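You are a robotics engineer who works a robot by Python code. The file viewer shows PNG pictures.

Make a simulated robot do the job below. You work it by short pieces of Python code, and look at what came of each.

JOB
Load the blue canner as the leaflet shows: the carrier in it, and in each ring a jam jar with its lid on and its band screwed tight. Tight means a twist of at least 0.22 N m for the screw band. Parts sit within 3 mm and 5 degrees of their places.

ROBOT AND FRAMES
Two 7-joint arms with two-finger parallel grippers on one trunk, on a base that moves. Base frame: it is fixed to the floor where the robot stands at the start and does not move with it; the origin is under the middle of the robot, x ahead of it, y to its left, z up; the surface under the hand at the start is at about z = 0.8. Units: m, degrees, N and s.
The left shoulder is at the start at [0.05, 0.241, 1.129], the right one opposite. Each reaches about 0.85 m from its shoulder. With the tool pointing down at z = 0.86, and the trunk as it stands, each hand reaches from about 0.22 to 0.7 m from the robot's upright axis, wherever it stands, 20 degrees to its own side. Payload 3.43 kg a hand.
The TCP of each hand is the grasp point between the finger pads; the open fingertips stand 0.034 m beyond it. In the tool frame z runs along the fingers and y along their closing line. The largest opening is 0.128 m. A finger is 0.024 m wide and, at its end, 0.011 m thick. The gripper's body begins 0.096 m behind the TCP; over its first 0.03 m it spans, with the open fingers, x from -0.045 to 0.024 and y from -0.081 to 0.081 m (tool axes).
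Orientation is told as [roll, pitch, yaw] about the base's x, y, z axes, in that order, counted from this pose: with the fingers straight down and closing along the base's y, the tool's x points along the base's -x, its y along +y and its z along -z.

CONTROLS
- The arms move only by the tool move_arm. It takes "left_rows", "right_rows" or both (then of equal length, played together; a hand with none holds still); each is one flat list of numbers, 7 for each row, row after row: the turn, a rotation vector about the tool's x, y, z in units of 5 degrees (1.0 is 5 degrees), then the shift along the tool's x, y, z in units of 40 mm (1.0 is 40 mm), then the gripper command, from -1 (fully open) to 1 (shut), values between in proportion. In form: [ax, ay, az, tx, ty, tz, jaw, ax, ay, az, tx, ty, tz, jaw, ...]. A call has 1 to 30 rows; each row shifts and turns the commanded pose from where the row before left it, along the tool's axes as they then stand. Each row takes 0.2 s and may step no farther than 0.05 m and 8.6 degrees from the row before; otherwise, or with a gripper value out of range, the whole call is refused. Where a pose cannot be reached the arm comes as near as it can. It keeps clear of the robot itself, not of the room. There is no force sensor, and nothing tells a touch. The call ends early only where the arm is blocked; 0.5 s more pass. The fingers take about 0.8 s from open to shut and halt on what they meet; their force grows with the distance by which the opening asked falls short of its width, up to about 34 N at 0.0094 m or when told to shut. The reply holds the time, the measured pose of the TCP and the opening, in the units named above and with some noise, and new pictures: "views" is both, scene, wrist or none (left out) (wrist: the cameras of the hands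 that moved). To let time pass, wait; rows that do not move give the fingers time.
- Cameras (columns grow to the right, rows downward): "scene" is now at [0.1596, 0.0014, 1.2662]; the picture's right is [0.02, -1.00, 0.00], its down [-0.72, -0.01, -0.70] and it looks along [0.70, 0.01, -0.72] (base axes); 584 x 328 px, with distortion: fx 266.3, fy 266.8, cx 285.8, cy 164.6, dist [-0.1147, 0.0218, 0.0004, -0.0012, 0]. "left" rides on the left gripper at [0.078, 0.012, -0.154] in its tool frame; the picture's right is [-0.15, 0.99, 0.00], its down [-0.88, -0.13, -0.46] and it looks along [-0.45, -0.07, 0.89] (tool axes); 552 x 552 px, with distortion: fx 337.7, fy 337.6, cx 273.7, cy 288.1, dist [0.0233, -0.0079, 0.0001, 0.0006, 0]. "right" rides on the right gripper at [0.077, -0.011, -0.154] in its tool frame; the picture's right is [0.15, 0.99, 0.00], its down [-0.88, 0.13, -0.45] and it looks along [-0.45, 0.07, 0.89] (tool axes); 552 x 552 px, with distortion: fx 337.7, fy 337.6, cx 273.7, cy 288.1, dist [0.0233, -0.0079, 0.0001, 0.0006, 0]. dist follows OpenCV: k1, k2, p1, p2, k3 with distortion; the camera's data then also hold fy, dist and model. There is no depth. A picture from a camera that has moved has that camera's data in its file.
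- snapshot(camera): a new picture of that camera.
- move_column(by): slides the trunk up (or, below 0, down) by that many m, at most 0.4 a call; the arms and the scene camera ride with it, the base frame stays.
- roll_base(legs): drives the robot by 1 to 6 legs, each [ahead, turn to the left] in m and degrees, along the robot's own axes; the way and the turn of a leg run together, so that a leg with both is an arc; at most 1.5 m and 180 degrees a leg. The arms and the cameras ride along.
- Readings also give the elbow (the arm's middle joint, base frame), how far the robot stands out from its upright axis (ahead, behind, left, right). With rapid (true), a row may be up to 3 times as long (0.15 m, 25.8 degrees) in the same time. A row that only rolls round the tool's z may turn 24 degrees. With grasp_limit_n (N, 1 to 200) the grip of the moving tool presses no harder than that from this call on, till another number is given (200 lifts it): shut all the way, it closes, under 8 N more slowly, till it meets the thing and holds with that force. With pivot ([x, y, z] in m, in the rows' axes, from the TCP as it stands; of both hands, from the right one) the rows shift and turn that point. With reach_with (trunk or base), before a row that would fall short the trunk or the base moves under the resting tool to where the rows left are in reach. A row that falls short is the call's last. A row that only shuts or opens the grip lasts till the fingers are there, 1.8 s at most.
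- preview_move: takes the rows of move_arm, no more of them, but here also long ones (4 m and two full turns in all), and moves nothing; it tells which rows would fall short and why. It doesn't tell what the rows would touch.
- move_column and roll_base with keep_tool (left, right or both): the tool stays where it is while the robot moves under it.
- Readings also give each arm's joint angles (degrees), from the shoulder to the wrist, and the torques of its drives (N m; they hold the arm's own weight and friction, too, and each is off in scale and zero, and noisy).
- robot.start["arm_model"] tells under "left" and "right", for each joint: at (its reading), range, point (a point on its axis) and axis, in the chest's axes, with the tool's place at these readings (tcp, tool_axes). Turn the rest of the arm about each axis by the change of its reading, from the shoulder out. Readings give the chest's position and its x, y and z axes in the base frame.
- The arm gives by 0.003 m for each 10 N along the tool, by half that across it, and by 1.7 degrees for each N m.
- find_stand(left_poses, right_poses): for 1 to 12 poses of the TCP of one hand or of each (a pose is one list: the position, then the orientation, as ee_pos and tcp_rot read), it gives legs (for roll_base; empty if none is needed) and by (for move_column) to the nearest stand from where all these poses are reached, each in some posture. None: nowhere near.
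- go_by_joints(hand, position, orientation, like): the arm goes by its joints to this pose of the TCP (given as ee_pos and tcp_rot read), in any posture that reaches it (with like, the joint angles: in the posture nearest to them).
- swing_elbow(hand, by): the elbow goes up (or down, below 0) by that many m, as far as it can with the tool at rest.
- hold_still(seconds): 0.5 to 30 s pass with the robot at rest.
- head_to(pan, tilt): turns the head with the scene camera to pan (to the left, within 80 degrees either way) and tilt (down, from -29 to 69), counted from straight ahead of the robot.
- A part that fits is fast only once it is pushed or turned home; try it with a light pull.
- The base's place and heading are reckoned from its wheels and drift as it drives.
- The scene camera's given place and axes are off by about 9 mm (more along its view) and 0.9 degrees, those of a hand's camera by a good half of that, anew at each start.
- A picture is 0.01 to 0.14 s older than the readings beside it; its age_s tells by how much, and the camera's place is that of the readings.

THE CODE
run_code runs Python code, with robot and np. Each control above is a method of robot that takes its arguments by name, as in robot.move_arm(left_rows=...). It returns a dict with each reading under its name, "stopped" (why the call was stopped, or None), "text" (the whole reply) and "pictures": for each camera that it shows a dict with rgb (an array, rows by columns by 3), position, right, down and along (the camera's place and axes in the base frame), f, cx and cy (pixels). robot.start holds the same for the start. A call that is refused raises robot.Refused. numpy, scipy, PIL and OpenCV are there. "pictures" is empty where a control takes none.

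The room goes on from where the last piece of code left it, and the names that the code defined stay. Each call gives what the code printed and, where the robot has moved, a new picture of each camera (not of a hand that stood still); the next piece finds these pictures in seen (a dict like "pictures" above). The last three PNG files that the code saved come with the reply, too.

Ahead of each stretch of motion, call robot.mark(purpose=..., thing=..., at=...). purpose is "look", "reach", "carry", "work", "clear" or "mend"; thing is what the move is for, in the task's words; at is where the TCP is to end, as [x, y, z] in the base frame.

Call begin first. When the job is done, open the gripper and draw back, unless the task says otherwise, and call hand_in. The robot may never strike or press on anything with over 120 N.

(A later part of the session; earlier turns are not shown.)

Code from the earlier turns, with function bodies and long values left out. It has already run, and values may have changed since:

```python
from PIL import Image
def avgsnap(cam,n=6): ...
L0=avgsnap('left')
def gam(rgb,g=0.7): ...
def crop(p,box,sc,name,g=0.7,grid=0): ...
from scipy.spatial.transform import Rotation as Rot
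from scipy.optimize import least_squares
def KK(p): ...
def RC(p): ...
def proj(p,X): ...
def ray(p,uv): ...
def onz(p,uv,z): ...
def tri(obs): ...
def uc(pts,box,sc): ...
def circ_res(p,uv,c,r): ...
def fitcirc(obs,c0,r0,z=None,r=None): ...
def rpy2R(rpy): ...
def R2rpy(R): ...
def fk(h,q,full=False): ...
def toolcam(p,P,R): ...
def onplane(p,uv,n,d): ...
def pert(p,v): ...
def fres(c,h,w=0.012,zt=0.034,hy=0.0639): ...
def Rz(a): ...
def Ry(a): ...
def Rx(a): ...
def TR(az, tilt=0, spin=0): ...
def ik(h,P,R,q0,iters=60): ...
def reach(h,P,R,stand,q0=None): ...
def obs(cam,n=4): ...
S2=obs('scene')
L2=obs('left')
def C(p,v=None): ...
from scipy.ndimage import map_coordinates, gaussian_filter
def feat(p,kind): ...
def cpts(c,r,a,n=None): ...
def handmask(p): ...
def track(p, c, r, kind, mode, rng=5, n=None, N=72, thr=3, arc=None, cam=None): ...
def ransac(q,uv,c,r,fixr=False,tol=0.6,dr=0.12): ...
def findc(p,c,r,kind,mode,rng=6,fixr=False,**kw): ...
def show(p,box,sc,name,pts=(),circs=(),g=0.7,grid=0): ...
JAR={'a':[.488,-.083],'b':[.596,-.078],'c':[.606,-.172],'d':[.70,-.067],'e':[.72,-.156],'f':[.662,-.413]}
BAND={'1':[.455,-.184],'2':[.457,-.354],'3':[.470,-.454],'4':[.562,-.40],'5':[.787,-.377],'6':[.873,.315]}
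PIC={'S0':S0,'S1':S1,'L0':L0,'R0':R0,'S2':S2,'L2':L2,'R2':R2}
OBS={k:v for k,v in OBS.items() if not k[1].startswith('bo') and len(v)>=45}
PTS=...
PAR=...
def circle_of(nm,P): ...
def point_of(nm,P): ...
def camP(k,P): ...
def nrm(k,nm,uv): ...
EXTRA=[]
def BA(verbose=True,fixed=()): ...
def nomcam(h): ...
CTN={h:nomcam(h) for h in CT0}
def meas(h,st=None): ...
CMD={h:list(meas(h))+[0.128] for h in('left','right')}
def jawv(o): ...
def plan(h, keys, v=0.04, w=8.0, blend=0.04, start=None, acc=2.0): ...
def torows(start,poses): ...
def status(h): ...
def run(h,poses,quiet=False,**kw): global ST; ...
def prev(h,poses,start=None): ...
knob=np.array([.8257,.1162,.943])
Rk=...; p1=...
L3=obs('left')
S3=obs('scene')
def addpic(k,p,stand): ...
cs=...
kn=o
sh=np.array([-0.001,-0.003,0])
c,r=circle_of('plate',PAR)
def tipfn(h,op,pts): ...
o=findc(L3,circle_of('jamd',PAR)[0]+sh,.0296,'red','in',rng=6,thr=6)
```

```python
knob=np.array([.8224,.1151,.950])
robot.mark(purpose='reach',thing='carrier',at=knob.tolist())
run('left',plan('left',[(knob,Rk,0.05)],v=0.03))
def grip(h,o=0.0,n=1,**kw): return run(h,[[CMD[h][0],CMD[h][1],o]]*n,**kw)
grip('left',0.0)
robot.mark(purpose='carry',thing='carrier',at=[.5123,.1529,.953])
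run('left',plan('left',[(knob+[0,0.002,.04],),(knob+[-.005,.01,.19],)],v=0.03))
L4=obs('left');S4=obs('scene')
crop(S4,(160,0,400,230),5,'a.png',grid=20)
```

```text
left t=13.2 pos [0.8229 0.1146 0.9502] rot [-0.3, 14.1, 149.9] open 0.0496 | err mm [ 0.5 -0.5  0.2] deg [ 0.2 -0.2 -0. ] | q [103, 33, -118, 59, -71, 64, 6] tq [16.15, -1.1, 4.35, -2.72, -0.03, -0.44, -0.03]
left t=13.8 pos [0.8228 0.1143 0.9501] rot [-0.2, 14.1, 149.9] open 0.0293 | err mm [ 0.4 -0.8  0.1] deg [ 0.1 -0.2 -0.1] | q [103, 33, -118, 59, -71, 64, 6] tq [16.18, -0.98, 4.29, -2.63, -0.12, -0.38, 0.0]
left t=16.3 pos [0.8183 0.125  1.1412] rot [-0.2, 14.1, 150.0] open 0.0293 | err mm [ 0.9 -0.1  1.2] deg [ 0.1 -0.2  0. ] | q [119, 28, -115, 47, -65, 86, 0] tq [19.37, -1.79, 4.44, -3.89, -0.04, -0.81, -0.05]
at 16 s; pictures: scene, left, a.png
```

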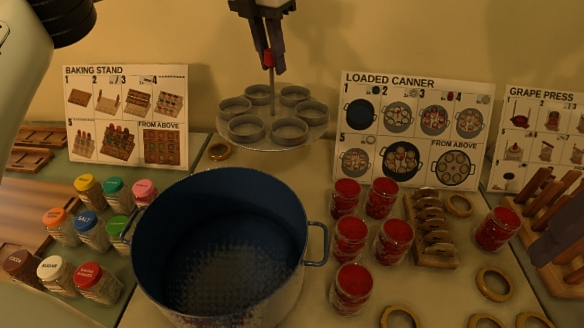

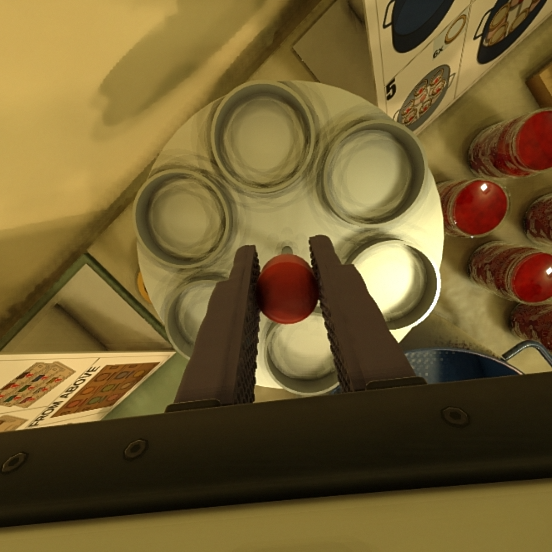

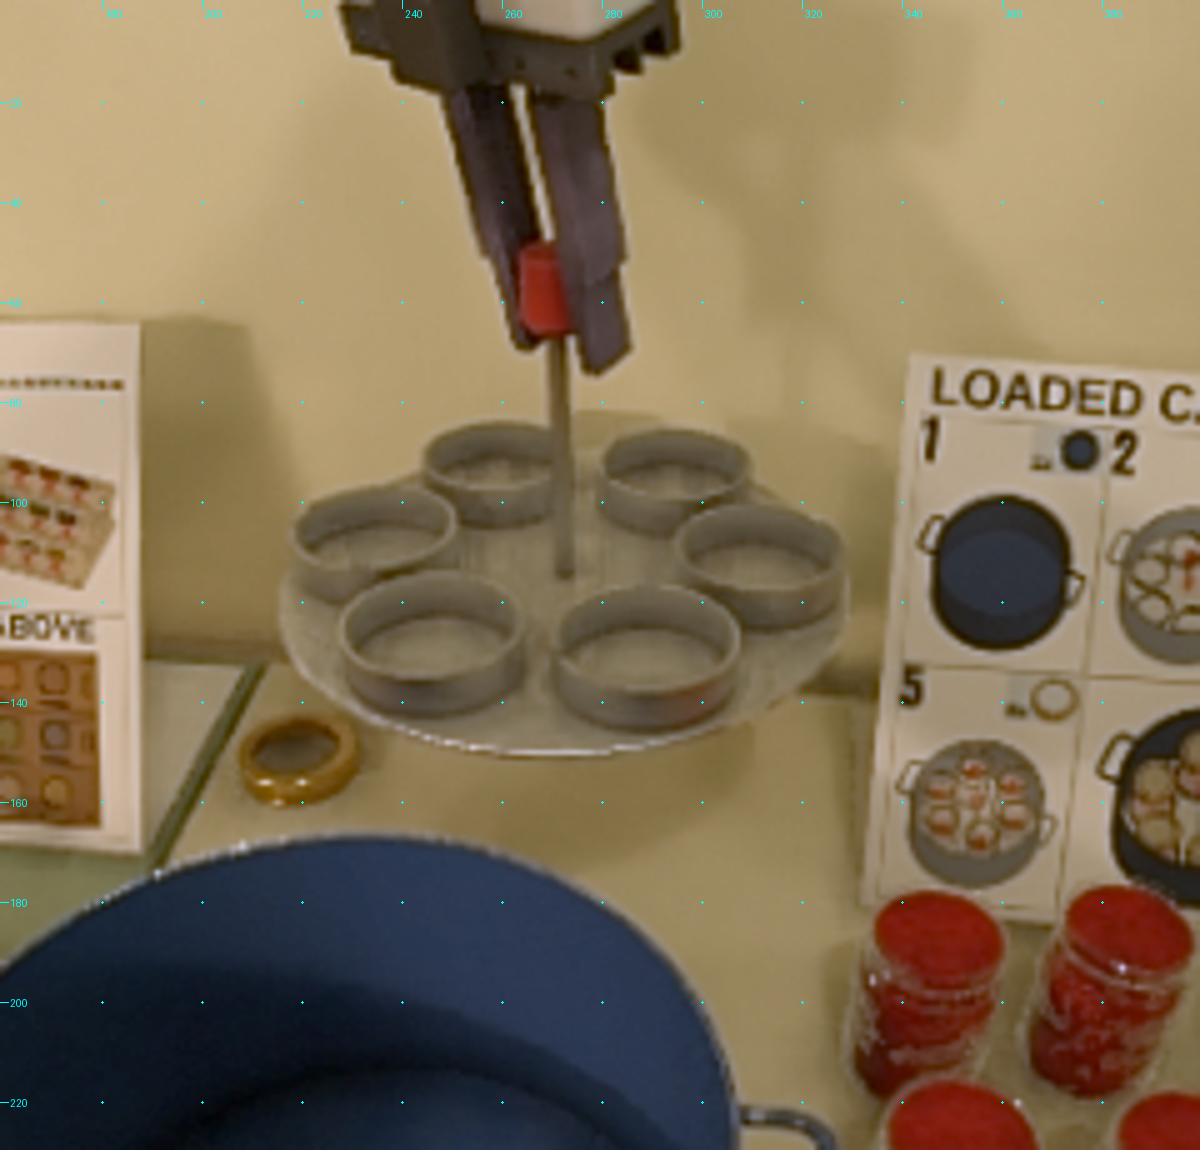

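```python
def fitcarrier(p,c0,yaw0,rng=4,free_tilt=True):
    # c0: centre of plate's top
    v=np.r_[c0,0,0,np.radians(yaw0)];q=C(p);dz=PAR['rz']-PAR['pz']
    def circs(v):
        M=Rot.from_rotvec([v[3],v[4],0]).as_matrix()@Rz(np.degrees(v[5]))
        return [(v[:3]+M@[PAR['cR']*np.cos(i*np.pi/3),PAR['cR']*np.sin(i*np.pi/3),dz],PAR['rr'],M[:,2]) for i in range(6)]+[(v[:3],PAR['pr'],M[:,2])]
    for g in(rng,2.5,1.5):
        cs=circs(v);U=[track(p,c,r,'lum','ridge',g,n=n,thr=1.2) for c,r,n in cs[:6]]
        def f(x):
            out=[]
            for (c,r,n),uv in zip(circs(x),U):
                if len(uv): X=onplane(q,uv,n,n@c);out.append((np.linalg.norm(X-c,axis=1)-r)/np.linalg.norm(X-q['position'],axis=1)*q['f'])
            return np.r_[np.concatenate(out),x[3:5]*(1 if free_tilt else 1e4)]
        o=least_squares(f,v,loss='cauchy',f_scale=0.4,x_scale=1e-3);v=o.x
    print('carrier',v[:3],'tilt',np.degrees(v[3:5]).round(2),'yaw',round(np.degrees(v[5]),2),'n',len(o.fun),'med',np.median(abs(o.fun)).round(2))
    return v,circs(v),U
off=np.array([PAR['cx'],PAR['cy'],PAR['pz']])-knob
v,cs,U=fitcarrier(L4,meas('left')[0]+off,34)
print(v[:3]-meas('left')[0],off)
tgt=np.array([PAR['rimx'],PAR['rimy'],0.985])-(v[:3]-meas('left')[0])
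run('left',plan('left',[(tgt,)],v=0.035,acc=3))
L5=obs('left');S5=obs('scene')
v,cs,U=fitcarrier(L5,meas('left')[0]+off,34)
o=findc(L5,*circle_of('rim',PAR),'lum','ridge',rng=6,N=200);print(o and (o[0],o[1],len(o[2])))
show(L5,(80,20,500,420),3.3,'a.png',U,[circle_of('rim',PAR)])
```

```text
carrier [0.8174 0.1247 0.9962] tilt [-0.15  0.25] yaw 33.93 n 311 med 0.27
[-0.0009 -0.0003 -0.145 ] [-0.      0.     -0.1439]
left t=19.1 pos [0.5135 0.1544 1.131 ] rot [0.1, 13.7, 150.1] open 0.0293 | err mm [0.3 1.2 1. ] deg [0.1 0.3 0.1] | q [148, 66, -115, 129, -64, 89, 45] tq [8.79, -4.86, 5.46, -4.89, -0.56, -0.62, -0.08]
carrier [0.5125 0.1538 0.987 ] tilt [-0.91  0.78] yaw 34.22 n 277 med 0.25
(array([0.51  , 0.1551, 0.9608]), 0.1482, 106)
at 19 s; pictures: scene, left, a.png
```

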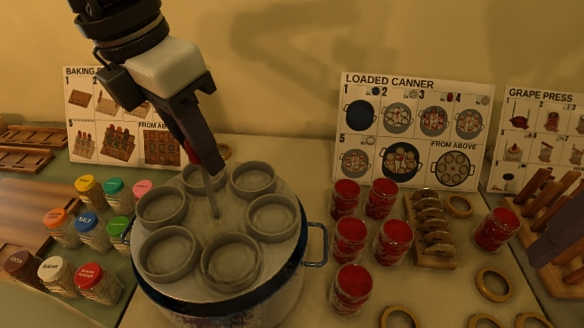

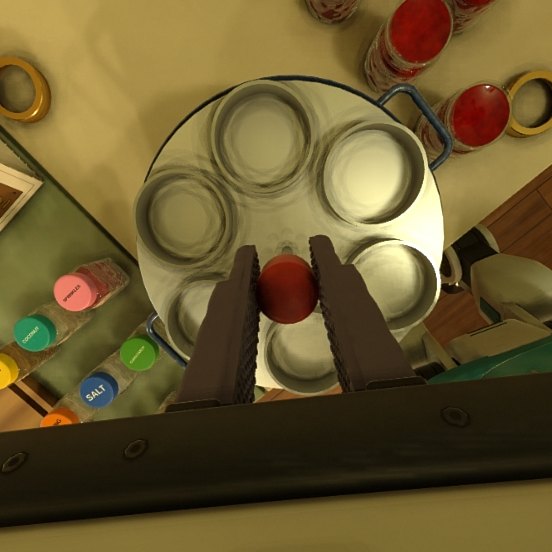

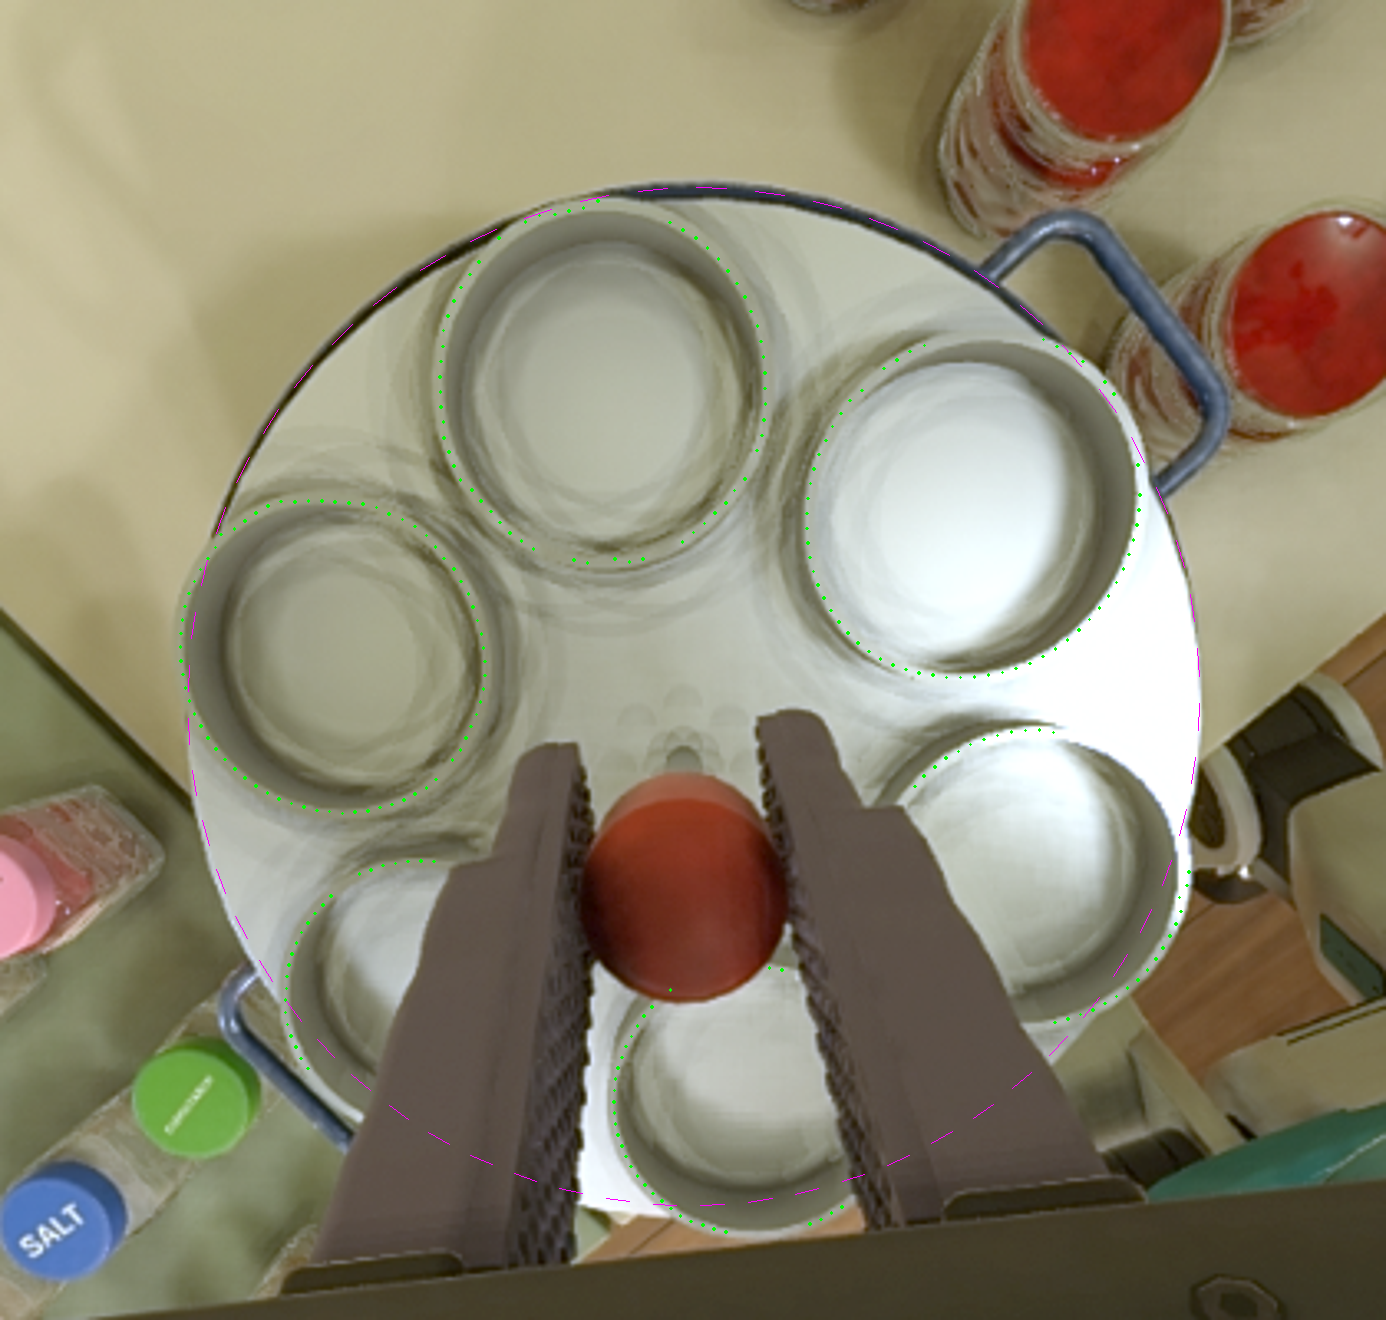

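```python
run('left',plan('left',[(CMD['left'][0]+[-.0005,-.0005,-.167],)],v=0.03,acc=3))
L6=obs('left');S6=obs('scene')
v,cs,U=fitcarrier(L6,meas('left')[0]+off,34)
o=findc(L6,*circle_of('rim',PAR),'lum','ridge',rng=7,N=200);print(o and (o[0],o[1],len(o[2])))
show(L6,(0,0,552,440),2.8,'a.png',U+([o[2]] if o else []),[circle_of('rim',PAR),cs[6]],g=0.55)
```

```text
left t=21.4 pos [0.5149 0.1537 0.9647] rot [0.2, 13.8, 150.1] open 0.0293 | err mm [2.2 1.  1.7] deg [-0.1  0.3  0.1] | q [124, 71, -125, 141, -96, 72, 54] tq [9.27, -4.16, 5.33, -1.06, -0.57, -0.54, 0.04]
carrier [0.5121 0.1548 0.8201] tilt [-0.28 -0.92] yaw 34.19 n 276 med 0.25
(array([0.5138, 0.1537, 0.9608]), 0.1448, 34)
at 21 s; pictures: scene, left, a.png
```

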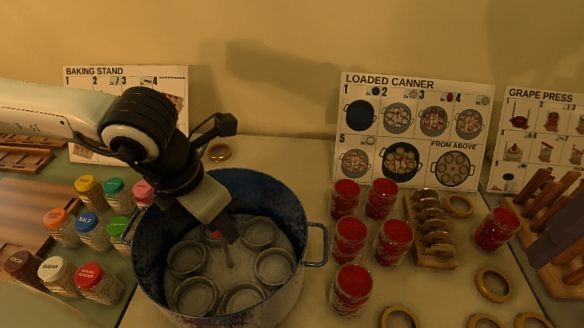

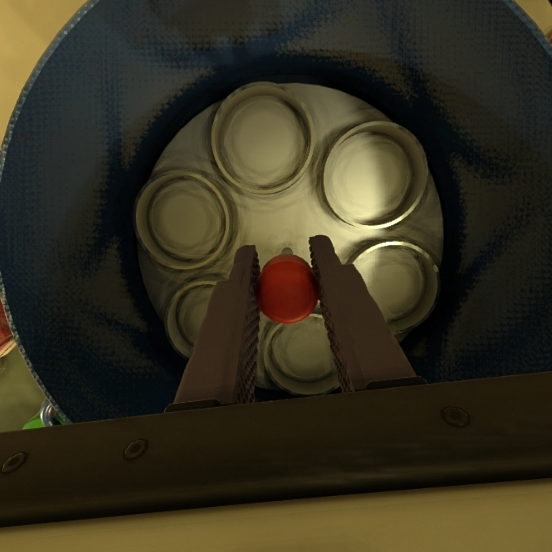

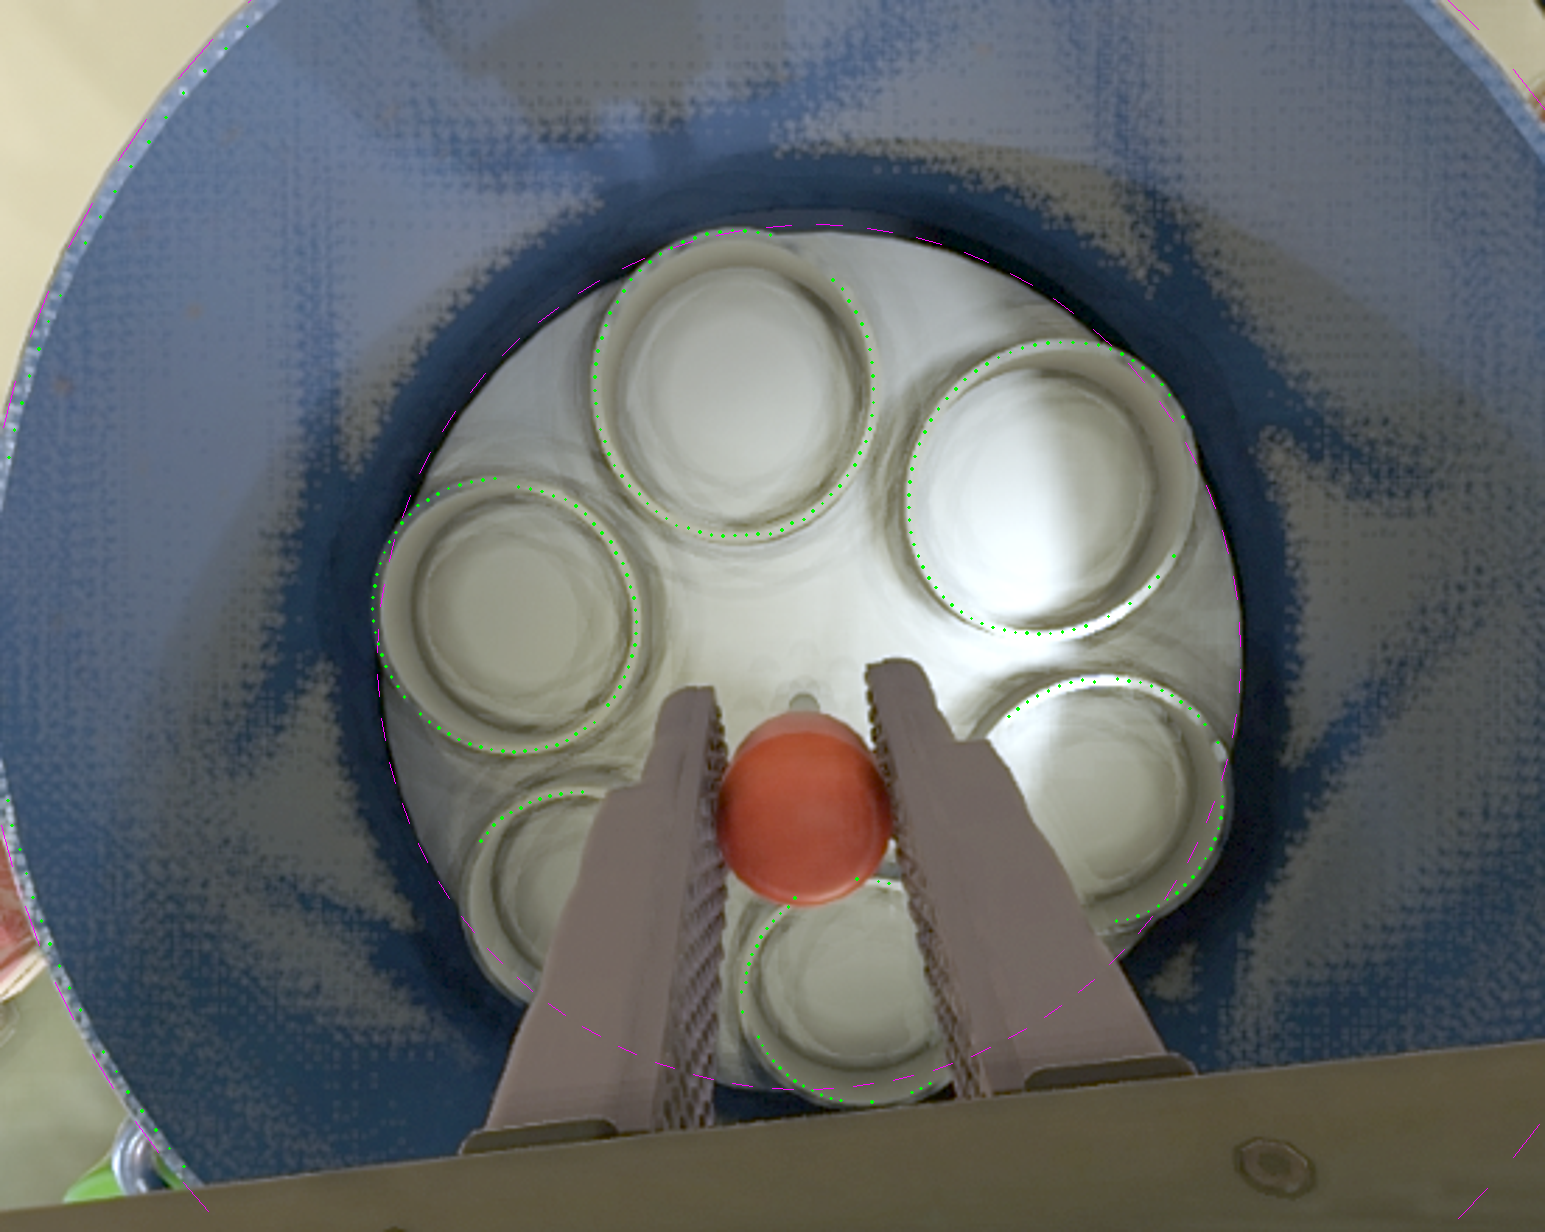

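```python
addpic('L5',L5,1);addpic('L6',L6,1);addpic('L4',L4,1);addpic('S6',S6,1)
PAR['rimo']=.1500
_co=circle_of
def circle_of(nm,P):
    if nm=='rimo': return np.array([P['rimx'],P['rimy'],P['rimz']-0.0007]),P['rimo']
    if nm.startswith('h6'): # carrier while held in picture 6
        if nm=='h6p': return np.array([P['h6x'],P['h6y'],P['h6z']]),P['pr']
        a=np.radians(P['h6a']*1000+60*int(nm[2]));return np.array([P['h6x']+P['cR']*np.cos(a),P['h6y']+P['cR']*np.sin(a),P['h6z']+P['rz']-P['pz']]),P['rr']
    return _co(nm,P)
PAR.update(h6x=.5121,h6y=.1548,h6z=.82,h6a=.0342)
uv=track(L6,*circle_of('rimo',PAR),'blue','in',14,N=300,thr=4);o=ransac(C(L6),uv,*circle_of('rimo',PAR),tol=.8);print(o[:2],len(o[2]),len(uv));OBS['L6','rimo']=o[2]
o=findc(L5,*circle_of('rimo',PAR),'blue','in',rng=4,N=200,thr=3);print(o[:2],len(o[2]));OBS['L5','rimo']=o[2]
o=findc(L2,*circle_of('rimo',PAR),'blue','in',rng=3,N=200,thr=4);print(o[:2],len(o[2]));OBS['L2','rimo']=o[2]
o=findc(L0,*circle_of('rimo',PAR),'blue','in',rng=3,N=200,thr=4);print(o[:2],len(o[2]));OBS['L0','rimo']=o[2]
for i in range(6):
    if len(U[i])>20: OBS['L6','h6%d'%i]=U[i]
    o=findc(S6,*circle_of('h6%d'%i,PAR),'lum','ridge',rng=2,thr=1.5)
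    if o and len(o[2])>30: OBS['S6','h6%d'%i]=o[2];print('S6',i,o[:2],len(o[2]))
o=findc(L6,*circle_of('h6p',PAR),'lum','in',rng=4,N=200,thr=8);print(o[:2],len(o[2]));OBS['L6','h6p']=o[2]
o=findc(S6,*circle_of('rim',PAR),'lum','ridge',rng=3,N=150);print(o[:2],len(o[2]));OBS['S6','rim']=o[2]
for k in('L4','L5'):
    for j in JAR:
        o=findc(PIC[k],*circle_of('jam'+j,PAR),'red','in',rng=4,thr=6)
        if o and len(o[2])>=45: OBS[k,'jam'+j]=o[2];print(k,j,o[0],o[1],len(o[2]))
EXTRA.append(tipfn('left',.0293,{(1,-1):uc([(715,688)],(0,0),2.8)[0],(1,1):uc([(868,665)],(0,0),2.8)[0]}))
BA()
show(L6,(0,0,552,440),2.2,'a.png',[v for k,v in OBS.items() if k[0]=='L6'],g=0.55)
show(S6,(120,150,340,328),5,'b.png',[v for k,v in OBS.items() if k[0]=='S6'],g=0.55)
```

```text
(array([0.5126, 0.1539, 0.9601]), 0.1482) 35 47
(array([0.5095, 0.1555, 0.9601]), 0.1496) 80
(array([0.5137, 0.1518, 0.9601]), 0.1471) 101
(array([0.5161, 0.1515, 0.9601]), 0.1459) 120
S6 1 (array([0.5042, 0.2461, 0.8402]), 0.0376) 59
S6 2 (array([0.4282, 0.1957, 0.8402]), 0.0388) 60
S6 3 (array([0.4345, 0.1027, 0.8402]), 0.039) 50
S6 4 (array([0.5181, 0.0619, 0.8402]), 0.0389) 64
S6 5 (array([0.5933, 0.1125, 0.8402]), 0.0373) 56
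(array([0.5111, 0.1545, 0.82  ]), 0.1374) 103
(array([0.5113, 0.1516, 0.9608]), 0.1496) 110
L4 d [ 0.709  -0.0723  0.8894] 0.0301 64
L5 a [ 0.4898 -0.0882  0.8894] 0.03 65
L5 b [ 0.597  -0.0832  0.8894] 0.0299 50
jz=890.9(1.5) jr=29.5(0.1) rimx=512.4(0.5) rimy=153.8(0.5) rimz=961.2(1.5) rimr=149.1(0.3) cx=820.7(0.7) cy=115.5(0.6) kz=964.1(1.8) pz=809.8(1.8) cyaw=213.9(0.1) cR=92.4(0.2) rr=38.8(0.1) rz=830.6(1.7) pr=136.5(0.4) fw=11.6(0.1) fz=34.5(1.2) fy=64.8(0.2) jxa=490.7(0.5) jya=-86.4(0.5) jxb=597.1(0.5) jyb=-81.6(0.5) jxc=607.3(0.6) jyc=-174.7(0.6) jxd=710.2(0.6) jyd=-70.9(0.5) jxe=729.4(0.7) jye=-160.3(0.7) jxf=678.6(1.0) jyf=-432.7(1.0) scene0=-2.6(0.9) scene1=-1.3(1.1) scene2=-12.2(1.3) scene3=-3.7(1.5) scene4=-10.6(1.5) scene5=-1.0(1.5) left0=-6.5(0.2) left1=1.0(0.6) left2=7.6(1.3) left3=-0.3(1.1) left4=-0.7(1.1) left5=-5.6(1.2) right0=-3.6(0.4) right1=-3.6(0.7) right2=2.9(1.3) right3=-7.1(2.3) right4=1.8(2.3) right5=5.8(1.6) st0_0=-2.6(0.7) st0_1=-0.1(0.9) st0_2=1.5(0.6) st0_3=5.2(1.8) rimo=147.6(0.3) h6x=511.8(0.5) h6y=154.8(0.5) h6z=821.4(1.7) h6a=34.0(0.1)
{('S0', 'jama'): 2.2, ('S0', 'jamb'): 2.2, ('S0', 'jamc'): 5.2, ('S0', 'jamd'): 2.6, ('S0', 'jame'): 2.7, ('S0', 'rim'): 2.6, ('S1', 'jama'): 1.9, ('S1', 'rim'): 2.2, ('L0', 'jama'): 2.5, ('L0', 'jamd'): 2.1, ('L0', 'rim'): 5.1, ('S2', 'jama'): 2.7, ('S2', 'jamb'): 3.8, ('S2', 'jamc'): 4.0, ('S2', 'jamd'): 3.0, ('S2', 'jame'): 3.1, ('S2', 'jamf'): 3.3, ('S2', 'rim'): 3.4, ('L2', 'jama'): 2.9, ('L2', 'jamb'): 2.4, ('L2', 'jamc'): 2.3, ('L2', 'jamd'): 2.2, ('L2', 'jame'): 2.3, ('L2', 'rim'): 8.9, ('R2', 'jama'): 3.7, ('R2', 'jamf'): 1.8, ('L2', 'ring0'): 3.0, ('L2', 'ring1'): 1.7, ('L2', 'ring2'): 1.1, ('S2', 'ring1'): 2.6, ('S2', 'ring2'): 4.0, ('S2', 'ring3'): 2.9, ('L2', 'plate'): 6.5, ('L3', 'ring0'): 2.1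, ('L3', 'ring1'): 1.6, ('L3', 'ring2'): 1.4, ('L3', 'ring3'): 0.9, ('L3', 'ring4'): 1.7, ('L3', 'ring5'): 2.6, ('L3', 'plate'): 2.0, ('L6', 'rimo'): 2.8, ('L5', 'rimo'): 3.3, ('L2', 'rimo'): 7.9, ('L0', 'rimo'): 9.3, ('L6', 'h60'): 5.4, ('S6', 'h61'): 5.7, ('L6', 'h62'): 5.9, ('S6', 'h62'): 3.5, ('L6', 'h63'): 5.1, ('S6', 'h63'): 2.2, ('L6', 'h64'): 6.2, ('S6', 'h64'): 2.8, ('L6', 'h65'): 3.6, ('S6', 'h65'): 6.9, ('L6', 'h6p'): 6.3, ('S6', 'rim'): 5.9, ('L4', 'jamd'): 3.5, ('L5', 'jama'): 3.4, ('L5', 'jamb'): 2.3, ('L2', 'knob'): 0.8, ('S2', 'knob'): 0.6, ('S0', 'knob'): 0.5, ('L2', 'post'): 1.1, ('S2', 'post'): 0.6, ('L0', 'post'): 1.5, ('L3', 'knob'): 0.2, ('f', 'left'): 2.4, ('p', 'left'): 2.2, ('f', 'right'): 3.3, ('p', 'right'): 1.8, ('p', 'scene'): 1.8, ('p', 'f'): 0.7, ('p', 'st'): 2.5, ('p', 'pic'): 11.4, ('e', 0): 1.5, ('e', 1): 1.2}
at 21 s; pictures: a.png, b.png
```

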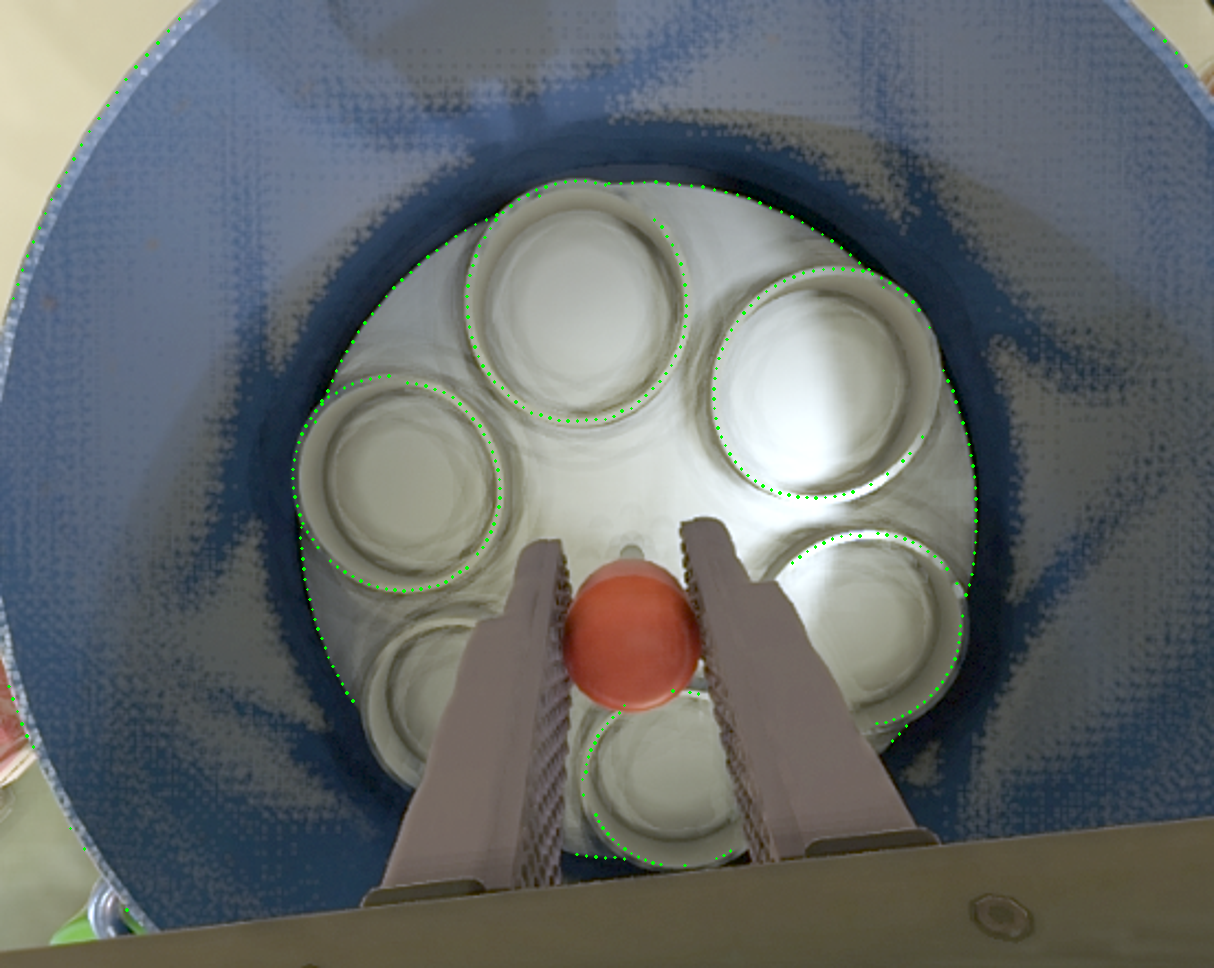

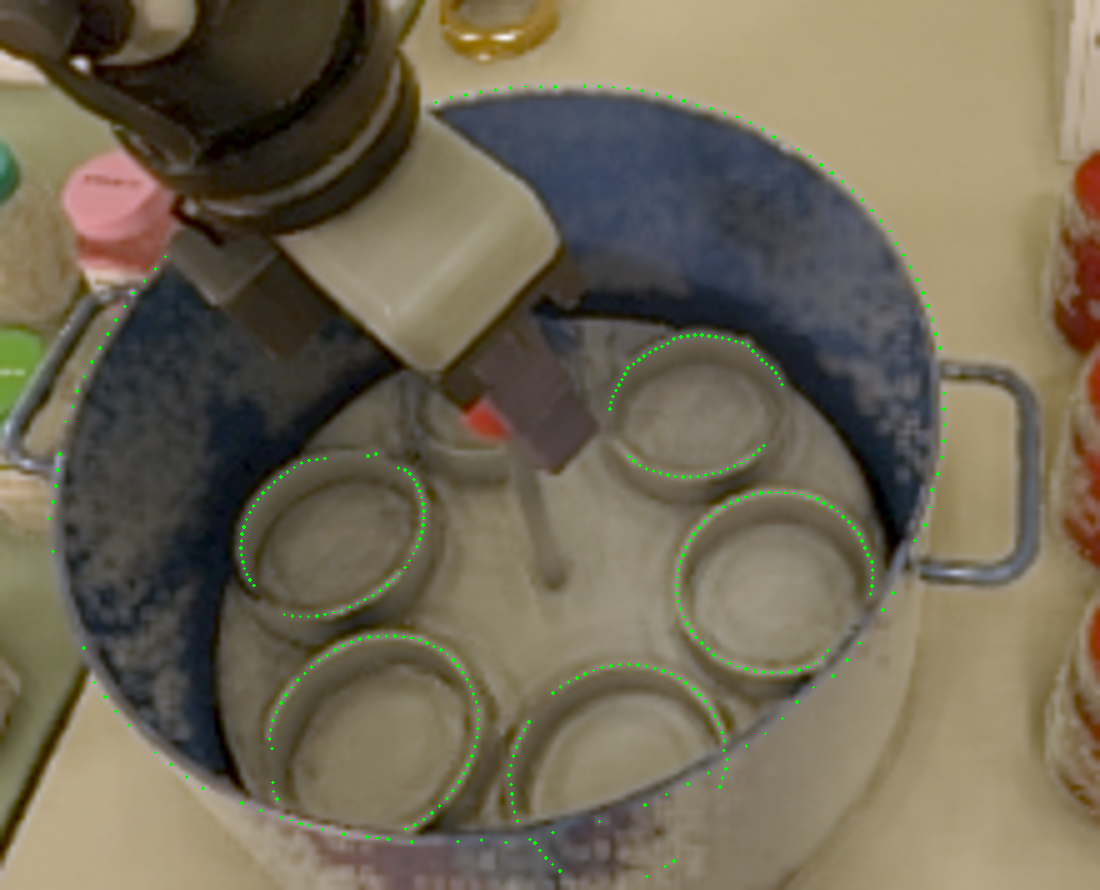

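```python
for k in (('L0','rimo'),('L2','rimo'),('S6','rim')): OBS.pop(k)
run('left',plan('left',[(CMD['left'][0]+[.0006,-.0009,-.0125],)],v=0.006))
L7=obs('left')
v,cs,U=fitcarrier(L7,meas('left')[0]+off,34)
uv=track(L7,*circle_of('rimo',PAR),'blue','in',14,N=400,thr=4);o=ransac(C(L7),uv,*circle_of('rimo',PAR),tol=.8);print(o[:2],len(o[2]),len(uv))
o=findc(L7,v[:3],PAR['pr'],'lum','in',rng=4,N=200,thr=8);print(o[:2],len(o[2]))
d=np.abs(L7['rgb'].astype(int)-L6['rgb']).sum(2);Image.fromarray(np.clip(d*3,0,255).astype(np.uint8)).resize((1104,1104)).save('a.png')
```

```text
left t=22.7 pos [0.5153 0.1517 0.9559] rot [-0.1, 14.1, 150.0] open 0.0293 | err mm [ 2.  -0.1  5.4] deg [ 0.  -0.1  0. ] | q [122, 70, -126, 141, -99, 70, 55] tq [6.08, -3.89, 3.49, -0.76, 0.22, -0.65, 0.01]
carrier [0.5147 0.1514 0.8136] tilt [-1.7  -0.29] yaw 34.24 n 274 med 0.27
(array([0.516 , 0.1507, 0.9605]), 0.1459) 37 44
(array([0.5146, 0.1519, 0.8136]), 0.1364) 103
at 23 s; pictures: scene, left, a.png
```

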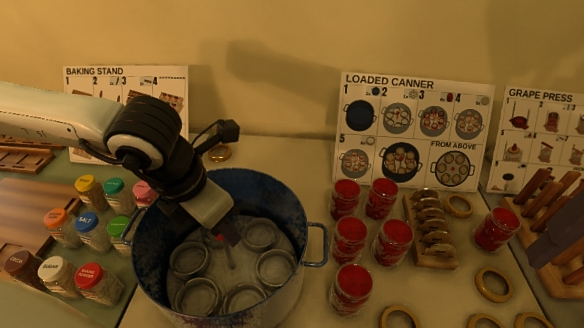

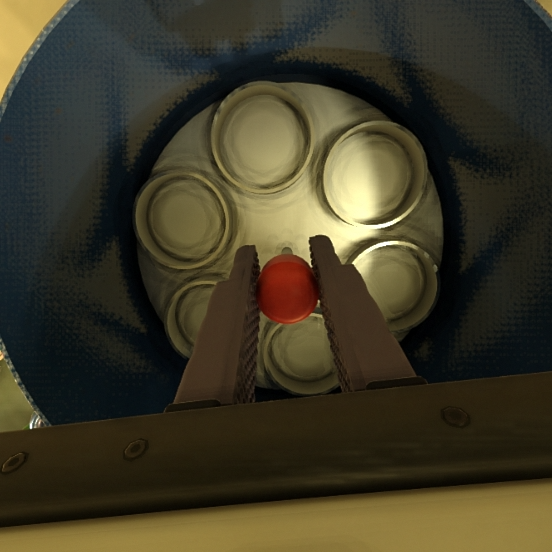

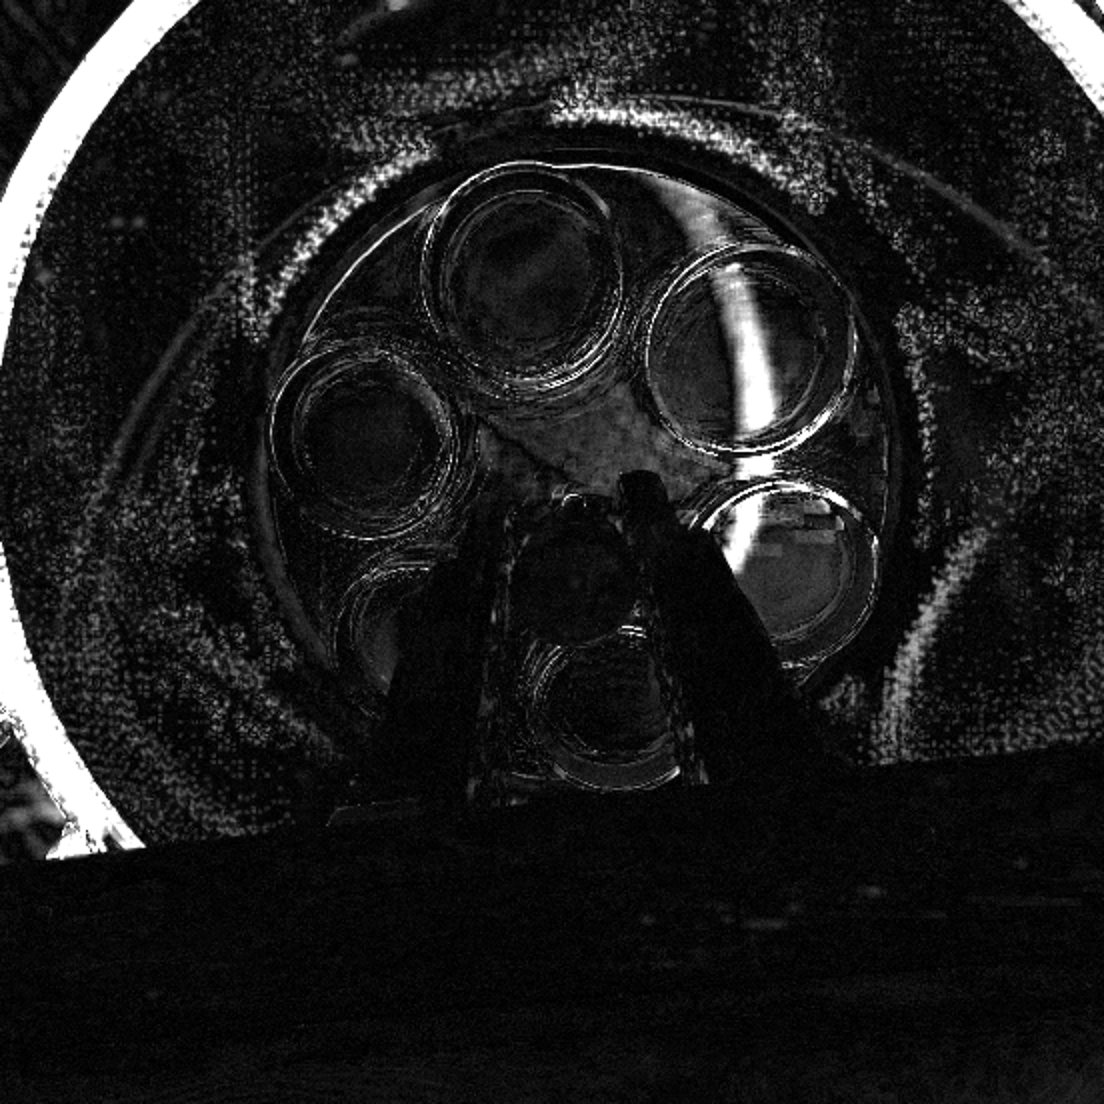

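```python
for k in ('L5','L6'): pass
print('leaflet corner',tri([(C(S2),(188.3,170)),(C(L4),(174,352)),(camP('L0',PAR),(449.5,346))]))
print('top right',[onplane(C(S2),(188,65.5),[0,1,0],y) for y in(.38,.39)])
print('side',onz(C(L3),[(38,263),(2,310),(72,372)],.803))
robot.mark(purpose='clear',thing='carrier',at=[.52,.16,1.10])
P0=CMD['left'][0]
run('left',[[P0+[0,0,.002],Rk,0.055],[P0+[0,0,.003],Rk,0.055],[P0+[0,0,.003],Rk,0.055]],quiet=True)
run('left',plan('left',[(P0+[0,0,.05],Rk,.06),(P0+[.02,.005,.14],TR(-22,16,180),.08)],v=0.035))
L8=obs('left');S8=obs('scene')
v,cs,U=fitcarrier(L8,[.513,.153,.811],34,free_tilt=False)
o1=findc(L8,*circle_of('rim',PAR),'lum','ridge',rng=6,N=200);print(o1[:2],len(o1[2]))
o=findc(L8,v[:3],PAR['pr'],'lum','in',rng=4,N=200,thr=8);print(o[:2],len(o[2]))
show(L8,(0,0,552,440),2.8,'a.png',U+[o[2],o1[2]],g=0.55)
```

```text
leaflet corner (array([0.7829, 0.3804, 0.8036]), [array([-0.1,  0.3]), array([ 0.1, -0. ]), array([0.2, 0.5])])
top right [array([[0.9156, 0.38  , 1.0702]]), array([[0.9326, 0.39  , 1.0632]])]
side [[0.9716 0.3892 0.803 ]
 [0.9587 0.4719 0.803 ]
 [0.842  0.4633 0.803 ]]
left t=25.4 pos [0.5346 0.1584 1.0913] rot [0.1, 15.9, 157.7] open 0.0832 | err mm [1.3 1.6 0.8] deg [-0.1  0.1 -0.3] | q [138, 68, -112, 132, -75, 86, 54] tq [6.82, -4.28, 3.77, -3.34, -0.24, -0.27, -0.12]
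carrier [0.5162 0.152  0.8152] tilt [-0.  0.] yaw 33.83 n 326 med 0.13
(array([0.5153, 0.1522, 0.9612]), 0.149) 94
(array([0.5161, 0.1519, 0.8152]), 0.1363) 129
at 25 s; pictures: scene, left, a.png
```

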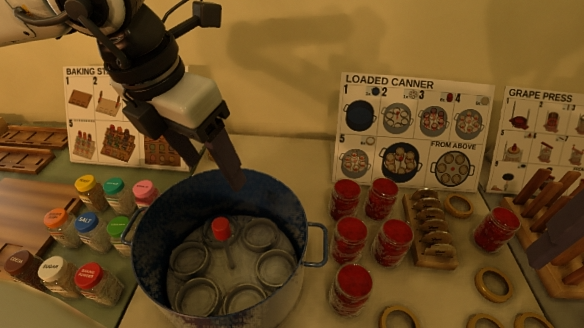

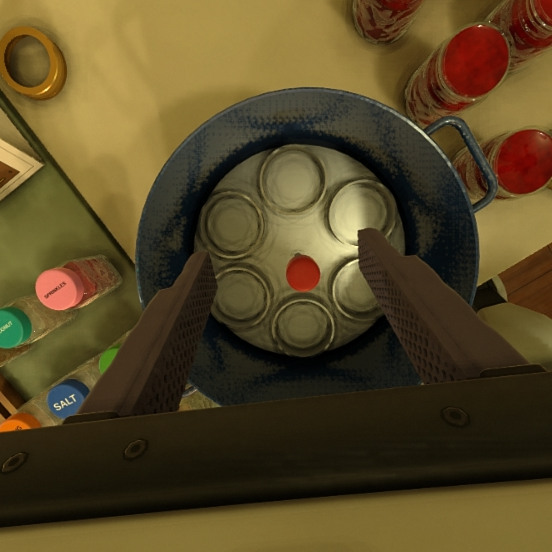

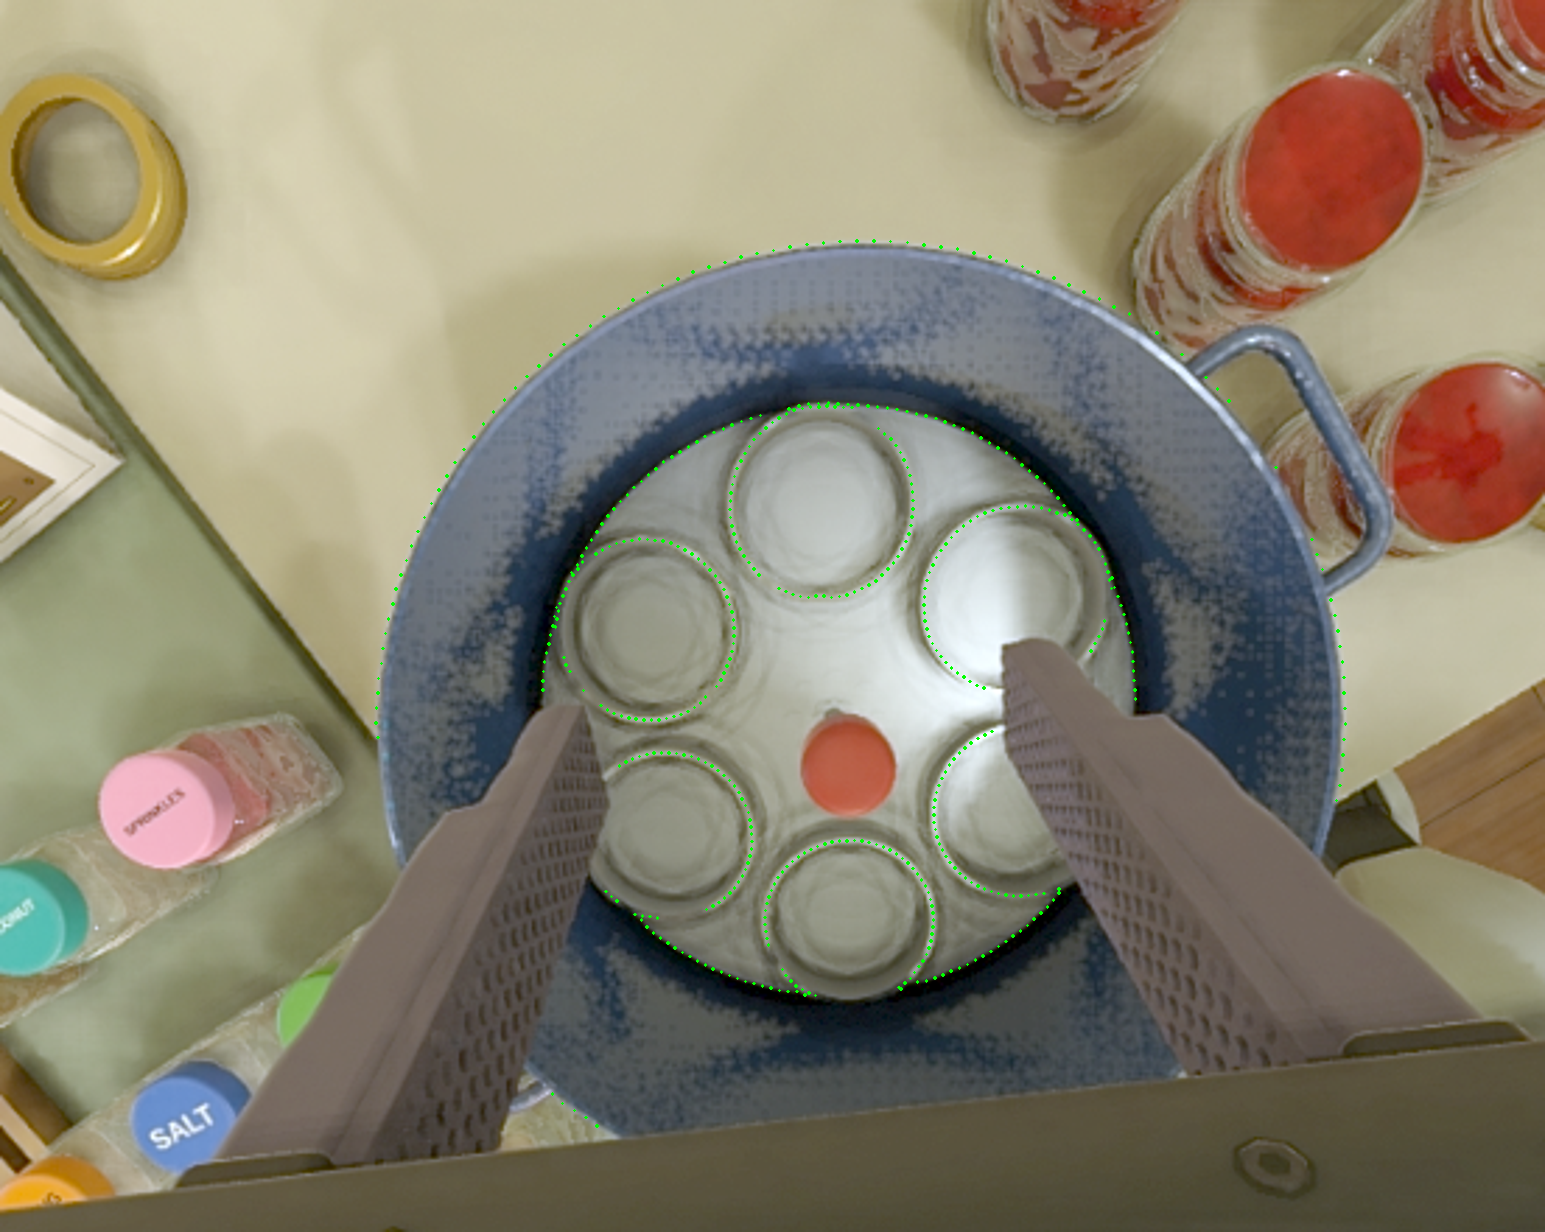

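```python
addpic('L8',L8,1)
PAR.update(px=.515,py=.152,ppz=.814,pa=.0339)
_co2=circle_of
def circle_of(nm,P):
    if nm=='pp': return np.array([P['px'],P['py'],P['ppz']]),P['pr']
    if nm.startswith('slot'):
        a=np.radians(P['pa']*1000+60*int(nm[4]));return np.array([P['px']+P['cR']*np.cos(a),P['py']+P['cR']*np.sin(a),P['ppz']+P['rz']-P['pz']]),P['rr']
    return _co2(nm,P)
for i in range(6): OBS['L8','slot%d'%i]=U[i]
OBS['L8','pp']=o[2]
for k in('L8','L5','L2','L0'):
    o=findc(PIC[k],circle_of('rimo',PAR)[0],.148,'lum','out',rng=3,N=200,thr=4);print(k,o[:2],len(o[2]));OBS[k,'rimo']=o[2]
for k in list(OBS):
    if k[1]=='rim' and k[0][0]=='L': del OBS[k]
for j in 'ab':
    o=findc(L8,*circle_of('jam'+j,PAR),'red','in',rng=4,thr=6)
    if o and len(o[2])>=40: OBS['L8','jam'+j]=o[2]
PAR.update(bz=.821,bri=.028)
for j,c in BAND.items(): PAR['bx'+j],PAR['by'+j]=c
PAR['bx6'],PAR['by6']=.868,.309;PAR['bx5'],PAR['by5']=.778,-.38
def findband(p,c,rng=5):
    key='_fband'
    if key not in p:
        a=p['rgb'].astype(float);p[key]=gaussian_filter((a[...,0]+0.3*a[...,1]-1.6*a[...,2])/np.median(a[...,0])*80,0.6)
    return findc(p,c,PAR['bri'],'band','out',rng=rng,thr=3)
for k in ('L0','R0','L2','R2','L3','L5','L8','S2','S0'):
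    for j in BAND:
        o=findband(PIC[k],circle_of('bi'+j,PAR)[0],3.5 if k[0]!='S' else 2)
        if o and len(o[2])>=36: OBS[k,'bi'+j]=o[2];print(k,j,o[0],o[1],len(o[2]))
def sh(k,box,sc,name=None): return show(PIC[k],box,sc,name,[v for kk,v in OBS.items() if kk[0]==k])
def montage(ims,name,cols=None):
    cols=cols or len(ims);w=max(i.width for i in ims);h=max(i.height for i in ims);M=Image.new('RGB',(w*cols,h*((len(ims)+cols-1)//cols)))
    for i,im in enumerate(ims): M.paste(im,(i%cols*w,i//cols*h))
    M.save(name)
montage([sh('L3',(90,245,175,330),6),sh('L8',(0,20,85,105),6),sh('L5',(0,45,85,130),6),sh('R0',(255,215,340,300),6),sh('R2',(205,170,290,255),6),sh('L2',(100,105,185,190),6)],'a.png',3)
crop(L8,(395,0,552,210),7,'b.png',grid=20)
```

```text
L8 (array([0.5149, 0.1525, 0.9605]), 0.1458) 96
L5 (array([0.5115, 0.1541, 0.9605]), 0.1501) 66
L2 (array([0.5144, 0.153 , 0.9605]), 0.146) 117
L0 (array([0.516 , 0.1512, 0.9605]), 0.146) 179
L0 1 [ 0.4499 -0.1839  0.821 ] 0.0275 72
R0 1 [ 0.4512 -0.1895  0.821 ] 0.028 72
R0 2 [ 0.4542 -0.3577  0.821 ] 0.0281 44
R0 3 [ 0.4659 -0.4573  0.821 ] 0.0278 65
L2 1 [ 0.4516 -0.1837  0.821 ] 0.0276 72
L2 2 [ 0.4547 -0.3511  0.821 ] 0.0275 72
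L2 3 [ 0.4668 -0.4505  0.821 ] 0.0276 50
L2 4 [ 0.5577 -0.3981  0.821 ] 0.0274 72
L2 6 [0.8743 0.3126 0.821 ] 0.0274 42
R2 1 [ 0.4495 -0.1894  0.821 ] 0.0281 72
R2 2 [ 0.4529 -0.3575  0.821 ] 0.0281 72
R2 3 [ 0.4653 -0.4574  0.821 ] 0.028 58
R2 4 [ 0.5564 -0.4047  0.821 ] 0.028 72
R2 5 [ 0.7728 -0.3887  0.821 ] 0.0273 66
L3 6 [0.877  0.3115 0.821 ] 0.0276 72
L5 1 [ 0.4502 -0.1828  0.821 ] 0.0277 51
L5 6 [0.8732 0.3116 0.821 ] 0.0278 49
L8 6 [0.8746 0.3106 0.821 ] 0.0275 72
S2 1 [ 0.4479 -0.1844  0.821 ] 0.0278 36
S2 4 [ 0.555  -0.3998  0.821 ] 0.0276 72
S2 5 [ 0.7724 -0.3838  0.821 ] 0.0264 72
S2 6 [0.871  0.3139 0.821 ] 0.0259 72
S0 1 [ 0.448  -0.1849  0.821 ] 0.0273 72
S0 2 [ 0.4508 -0.3528  0.821 ] 0.0273 72
S0 3 [ 0.4631 -0.4527  0.821 ] 0.0272 72
S0 4 [ 0.5546 -0.4003  0.821 ] 0.0271 72
at 25 s; pictures: a.png, b.png
```

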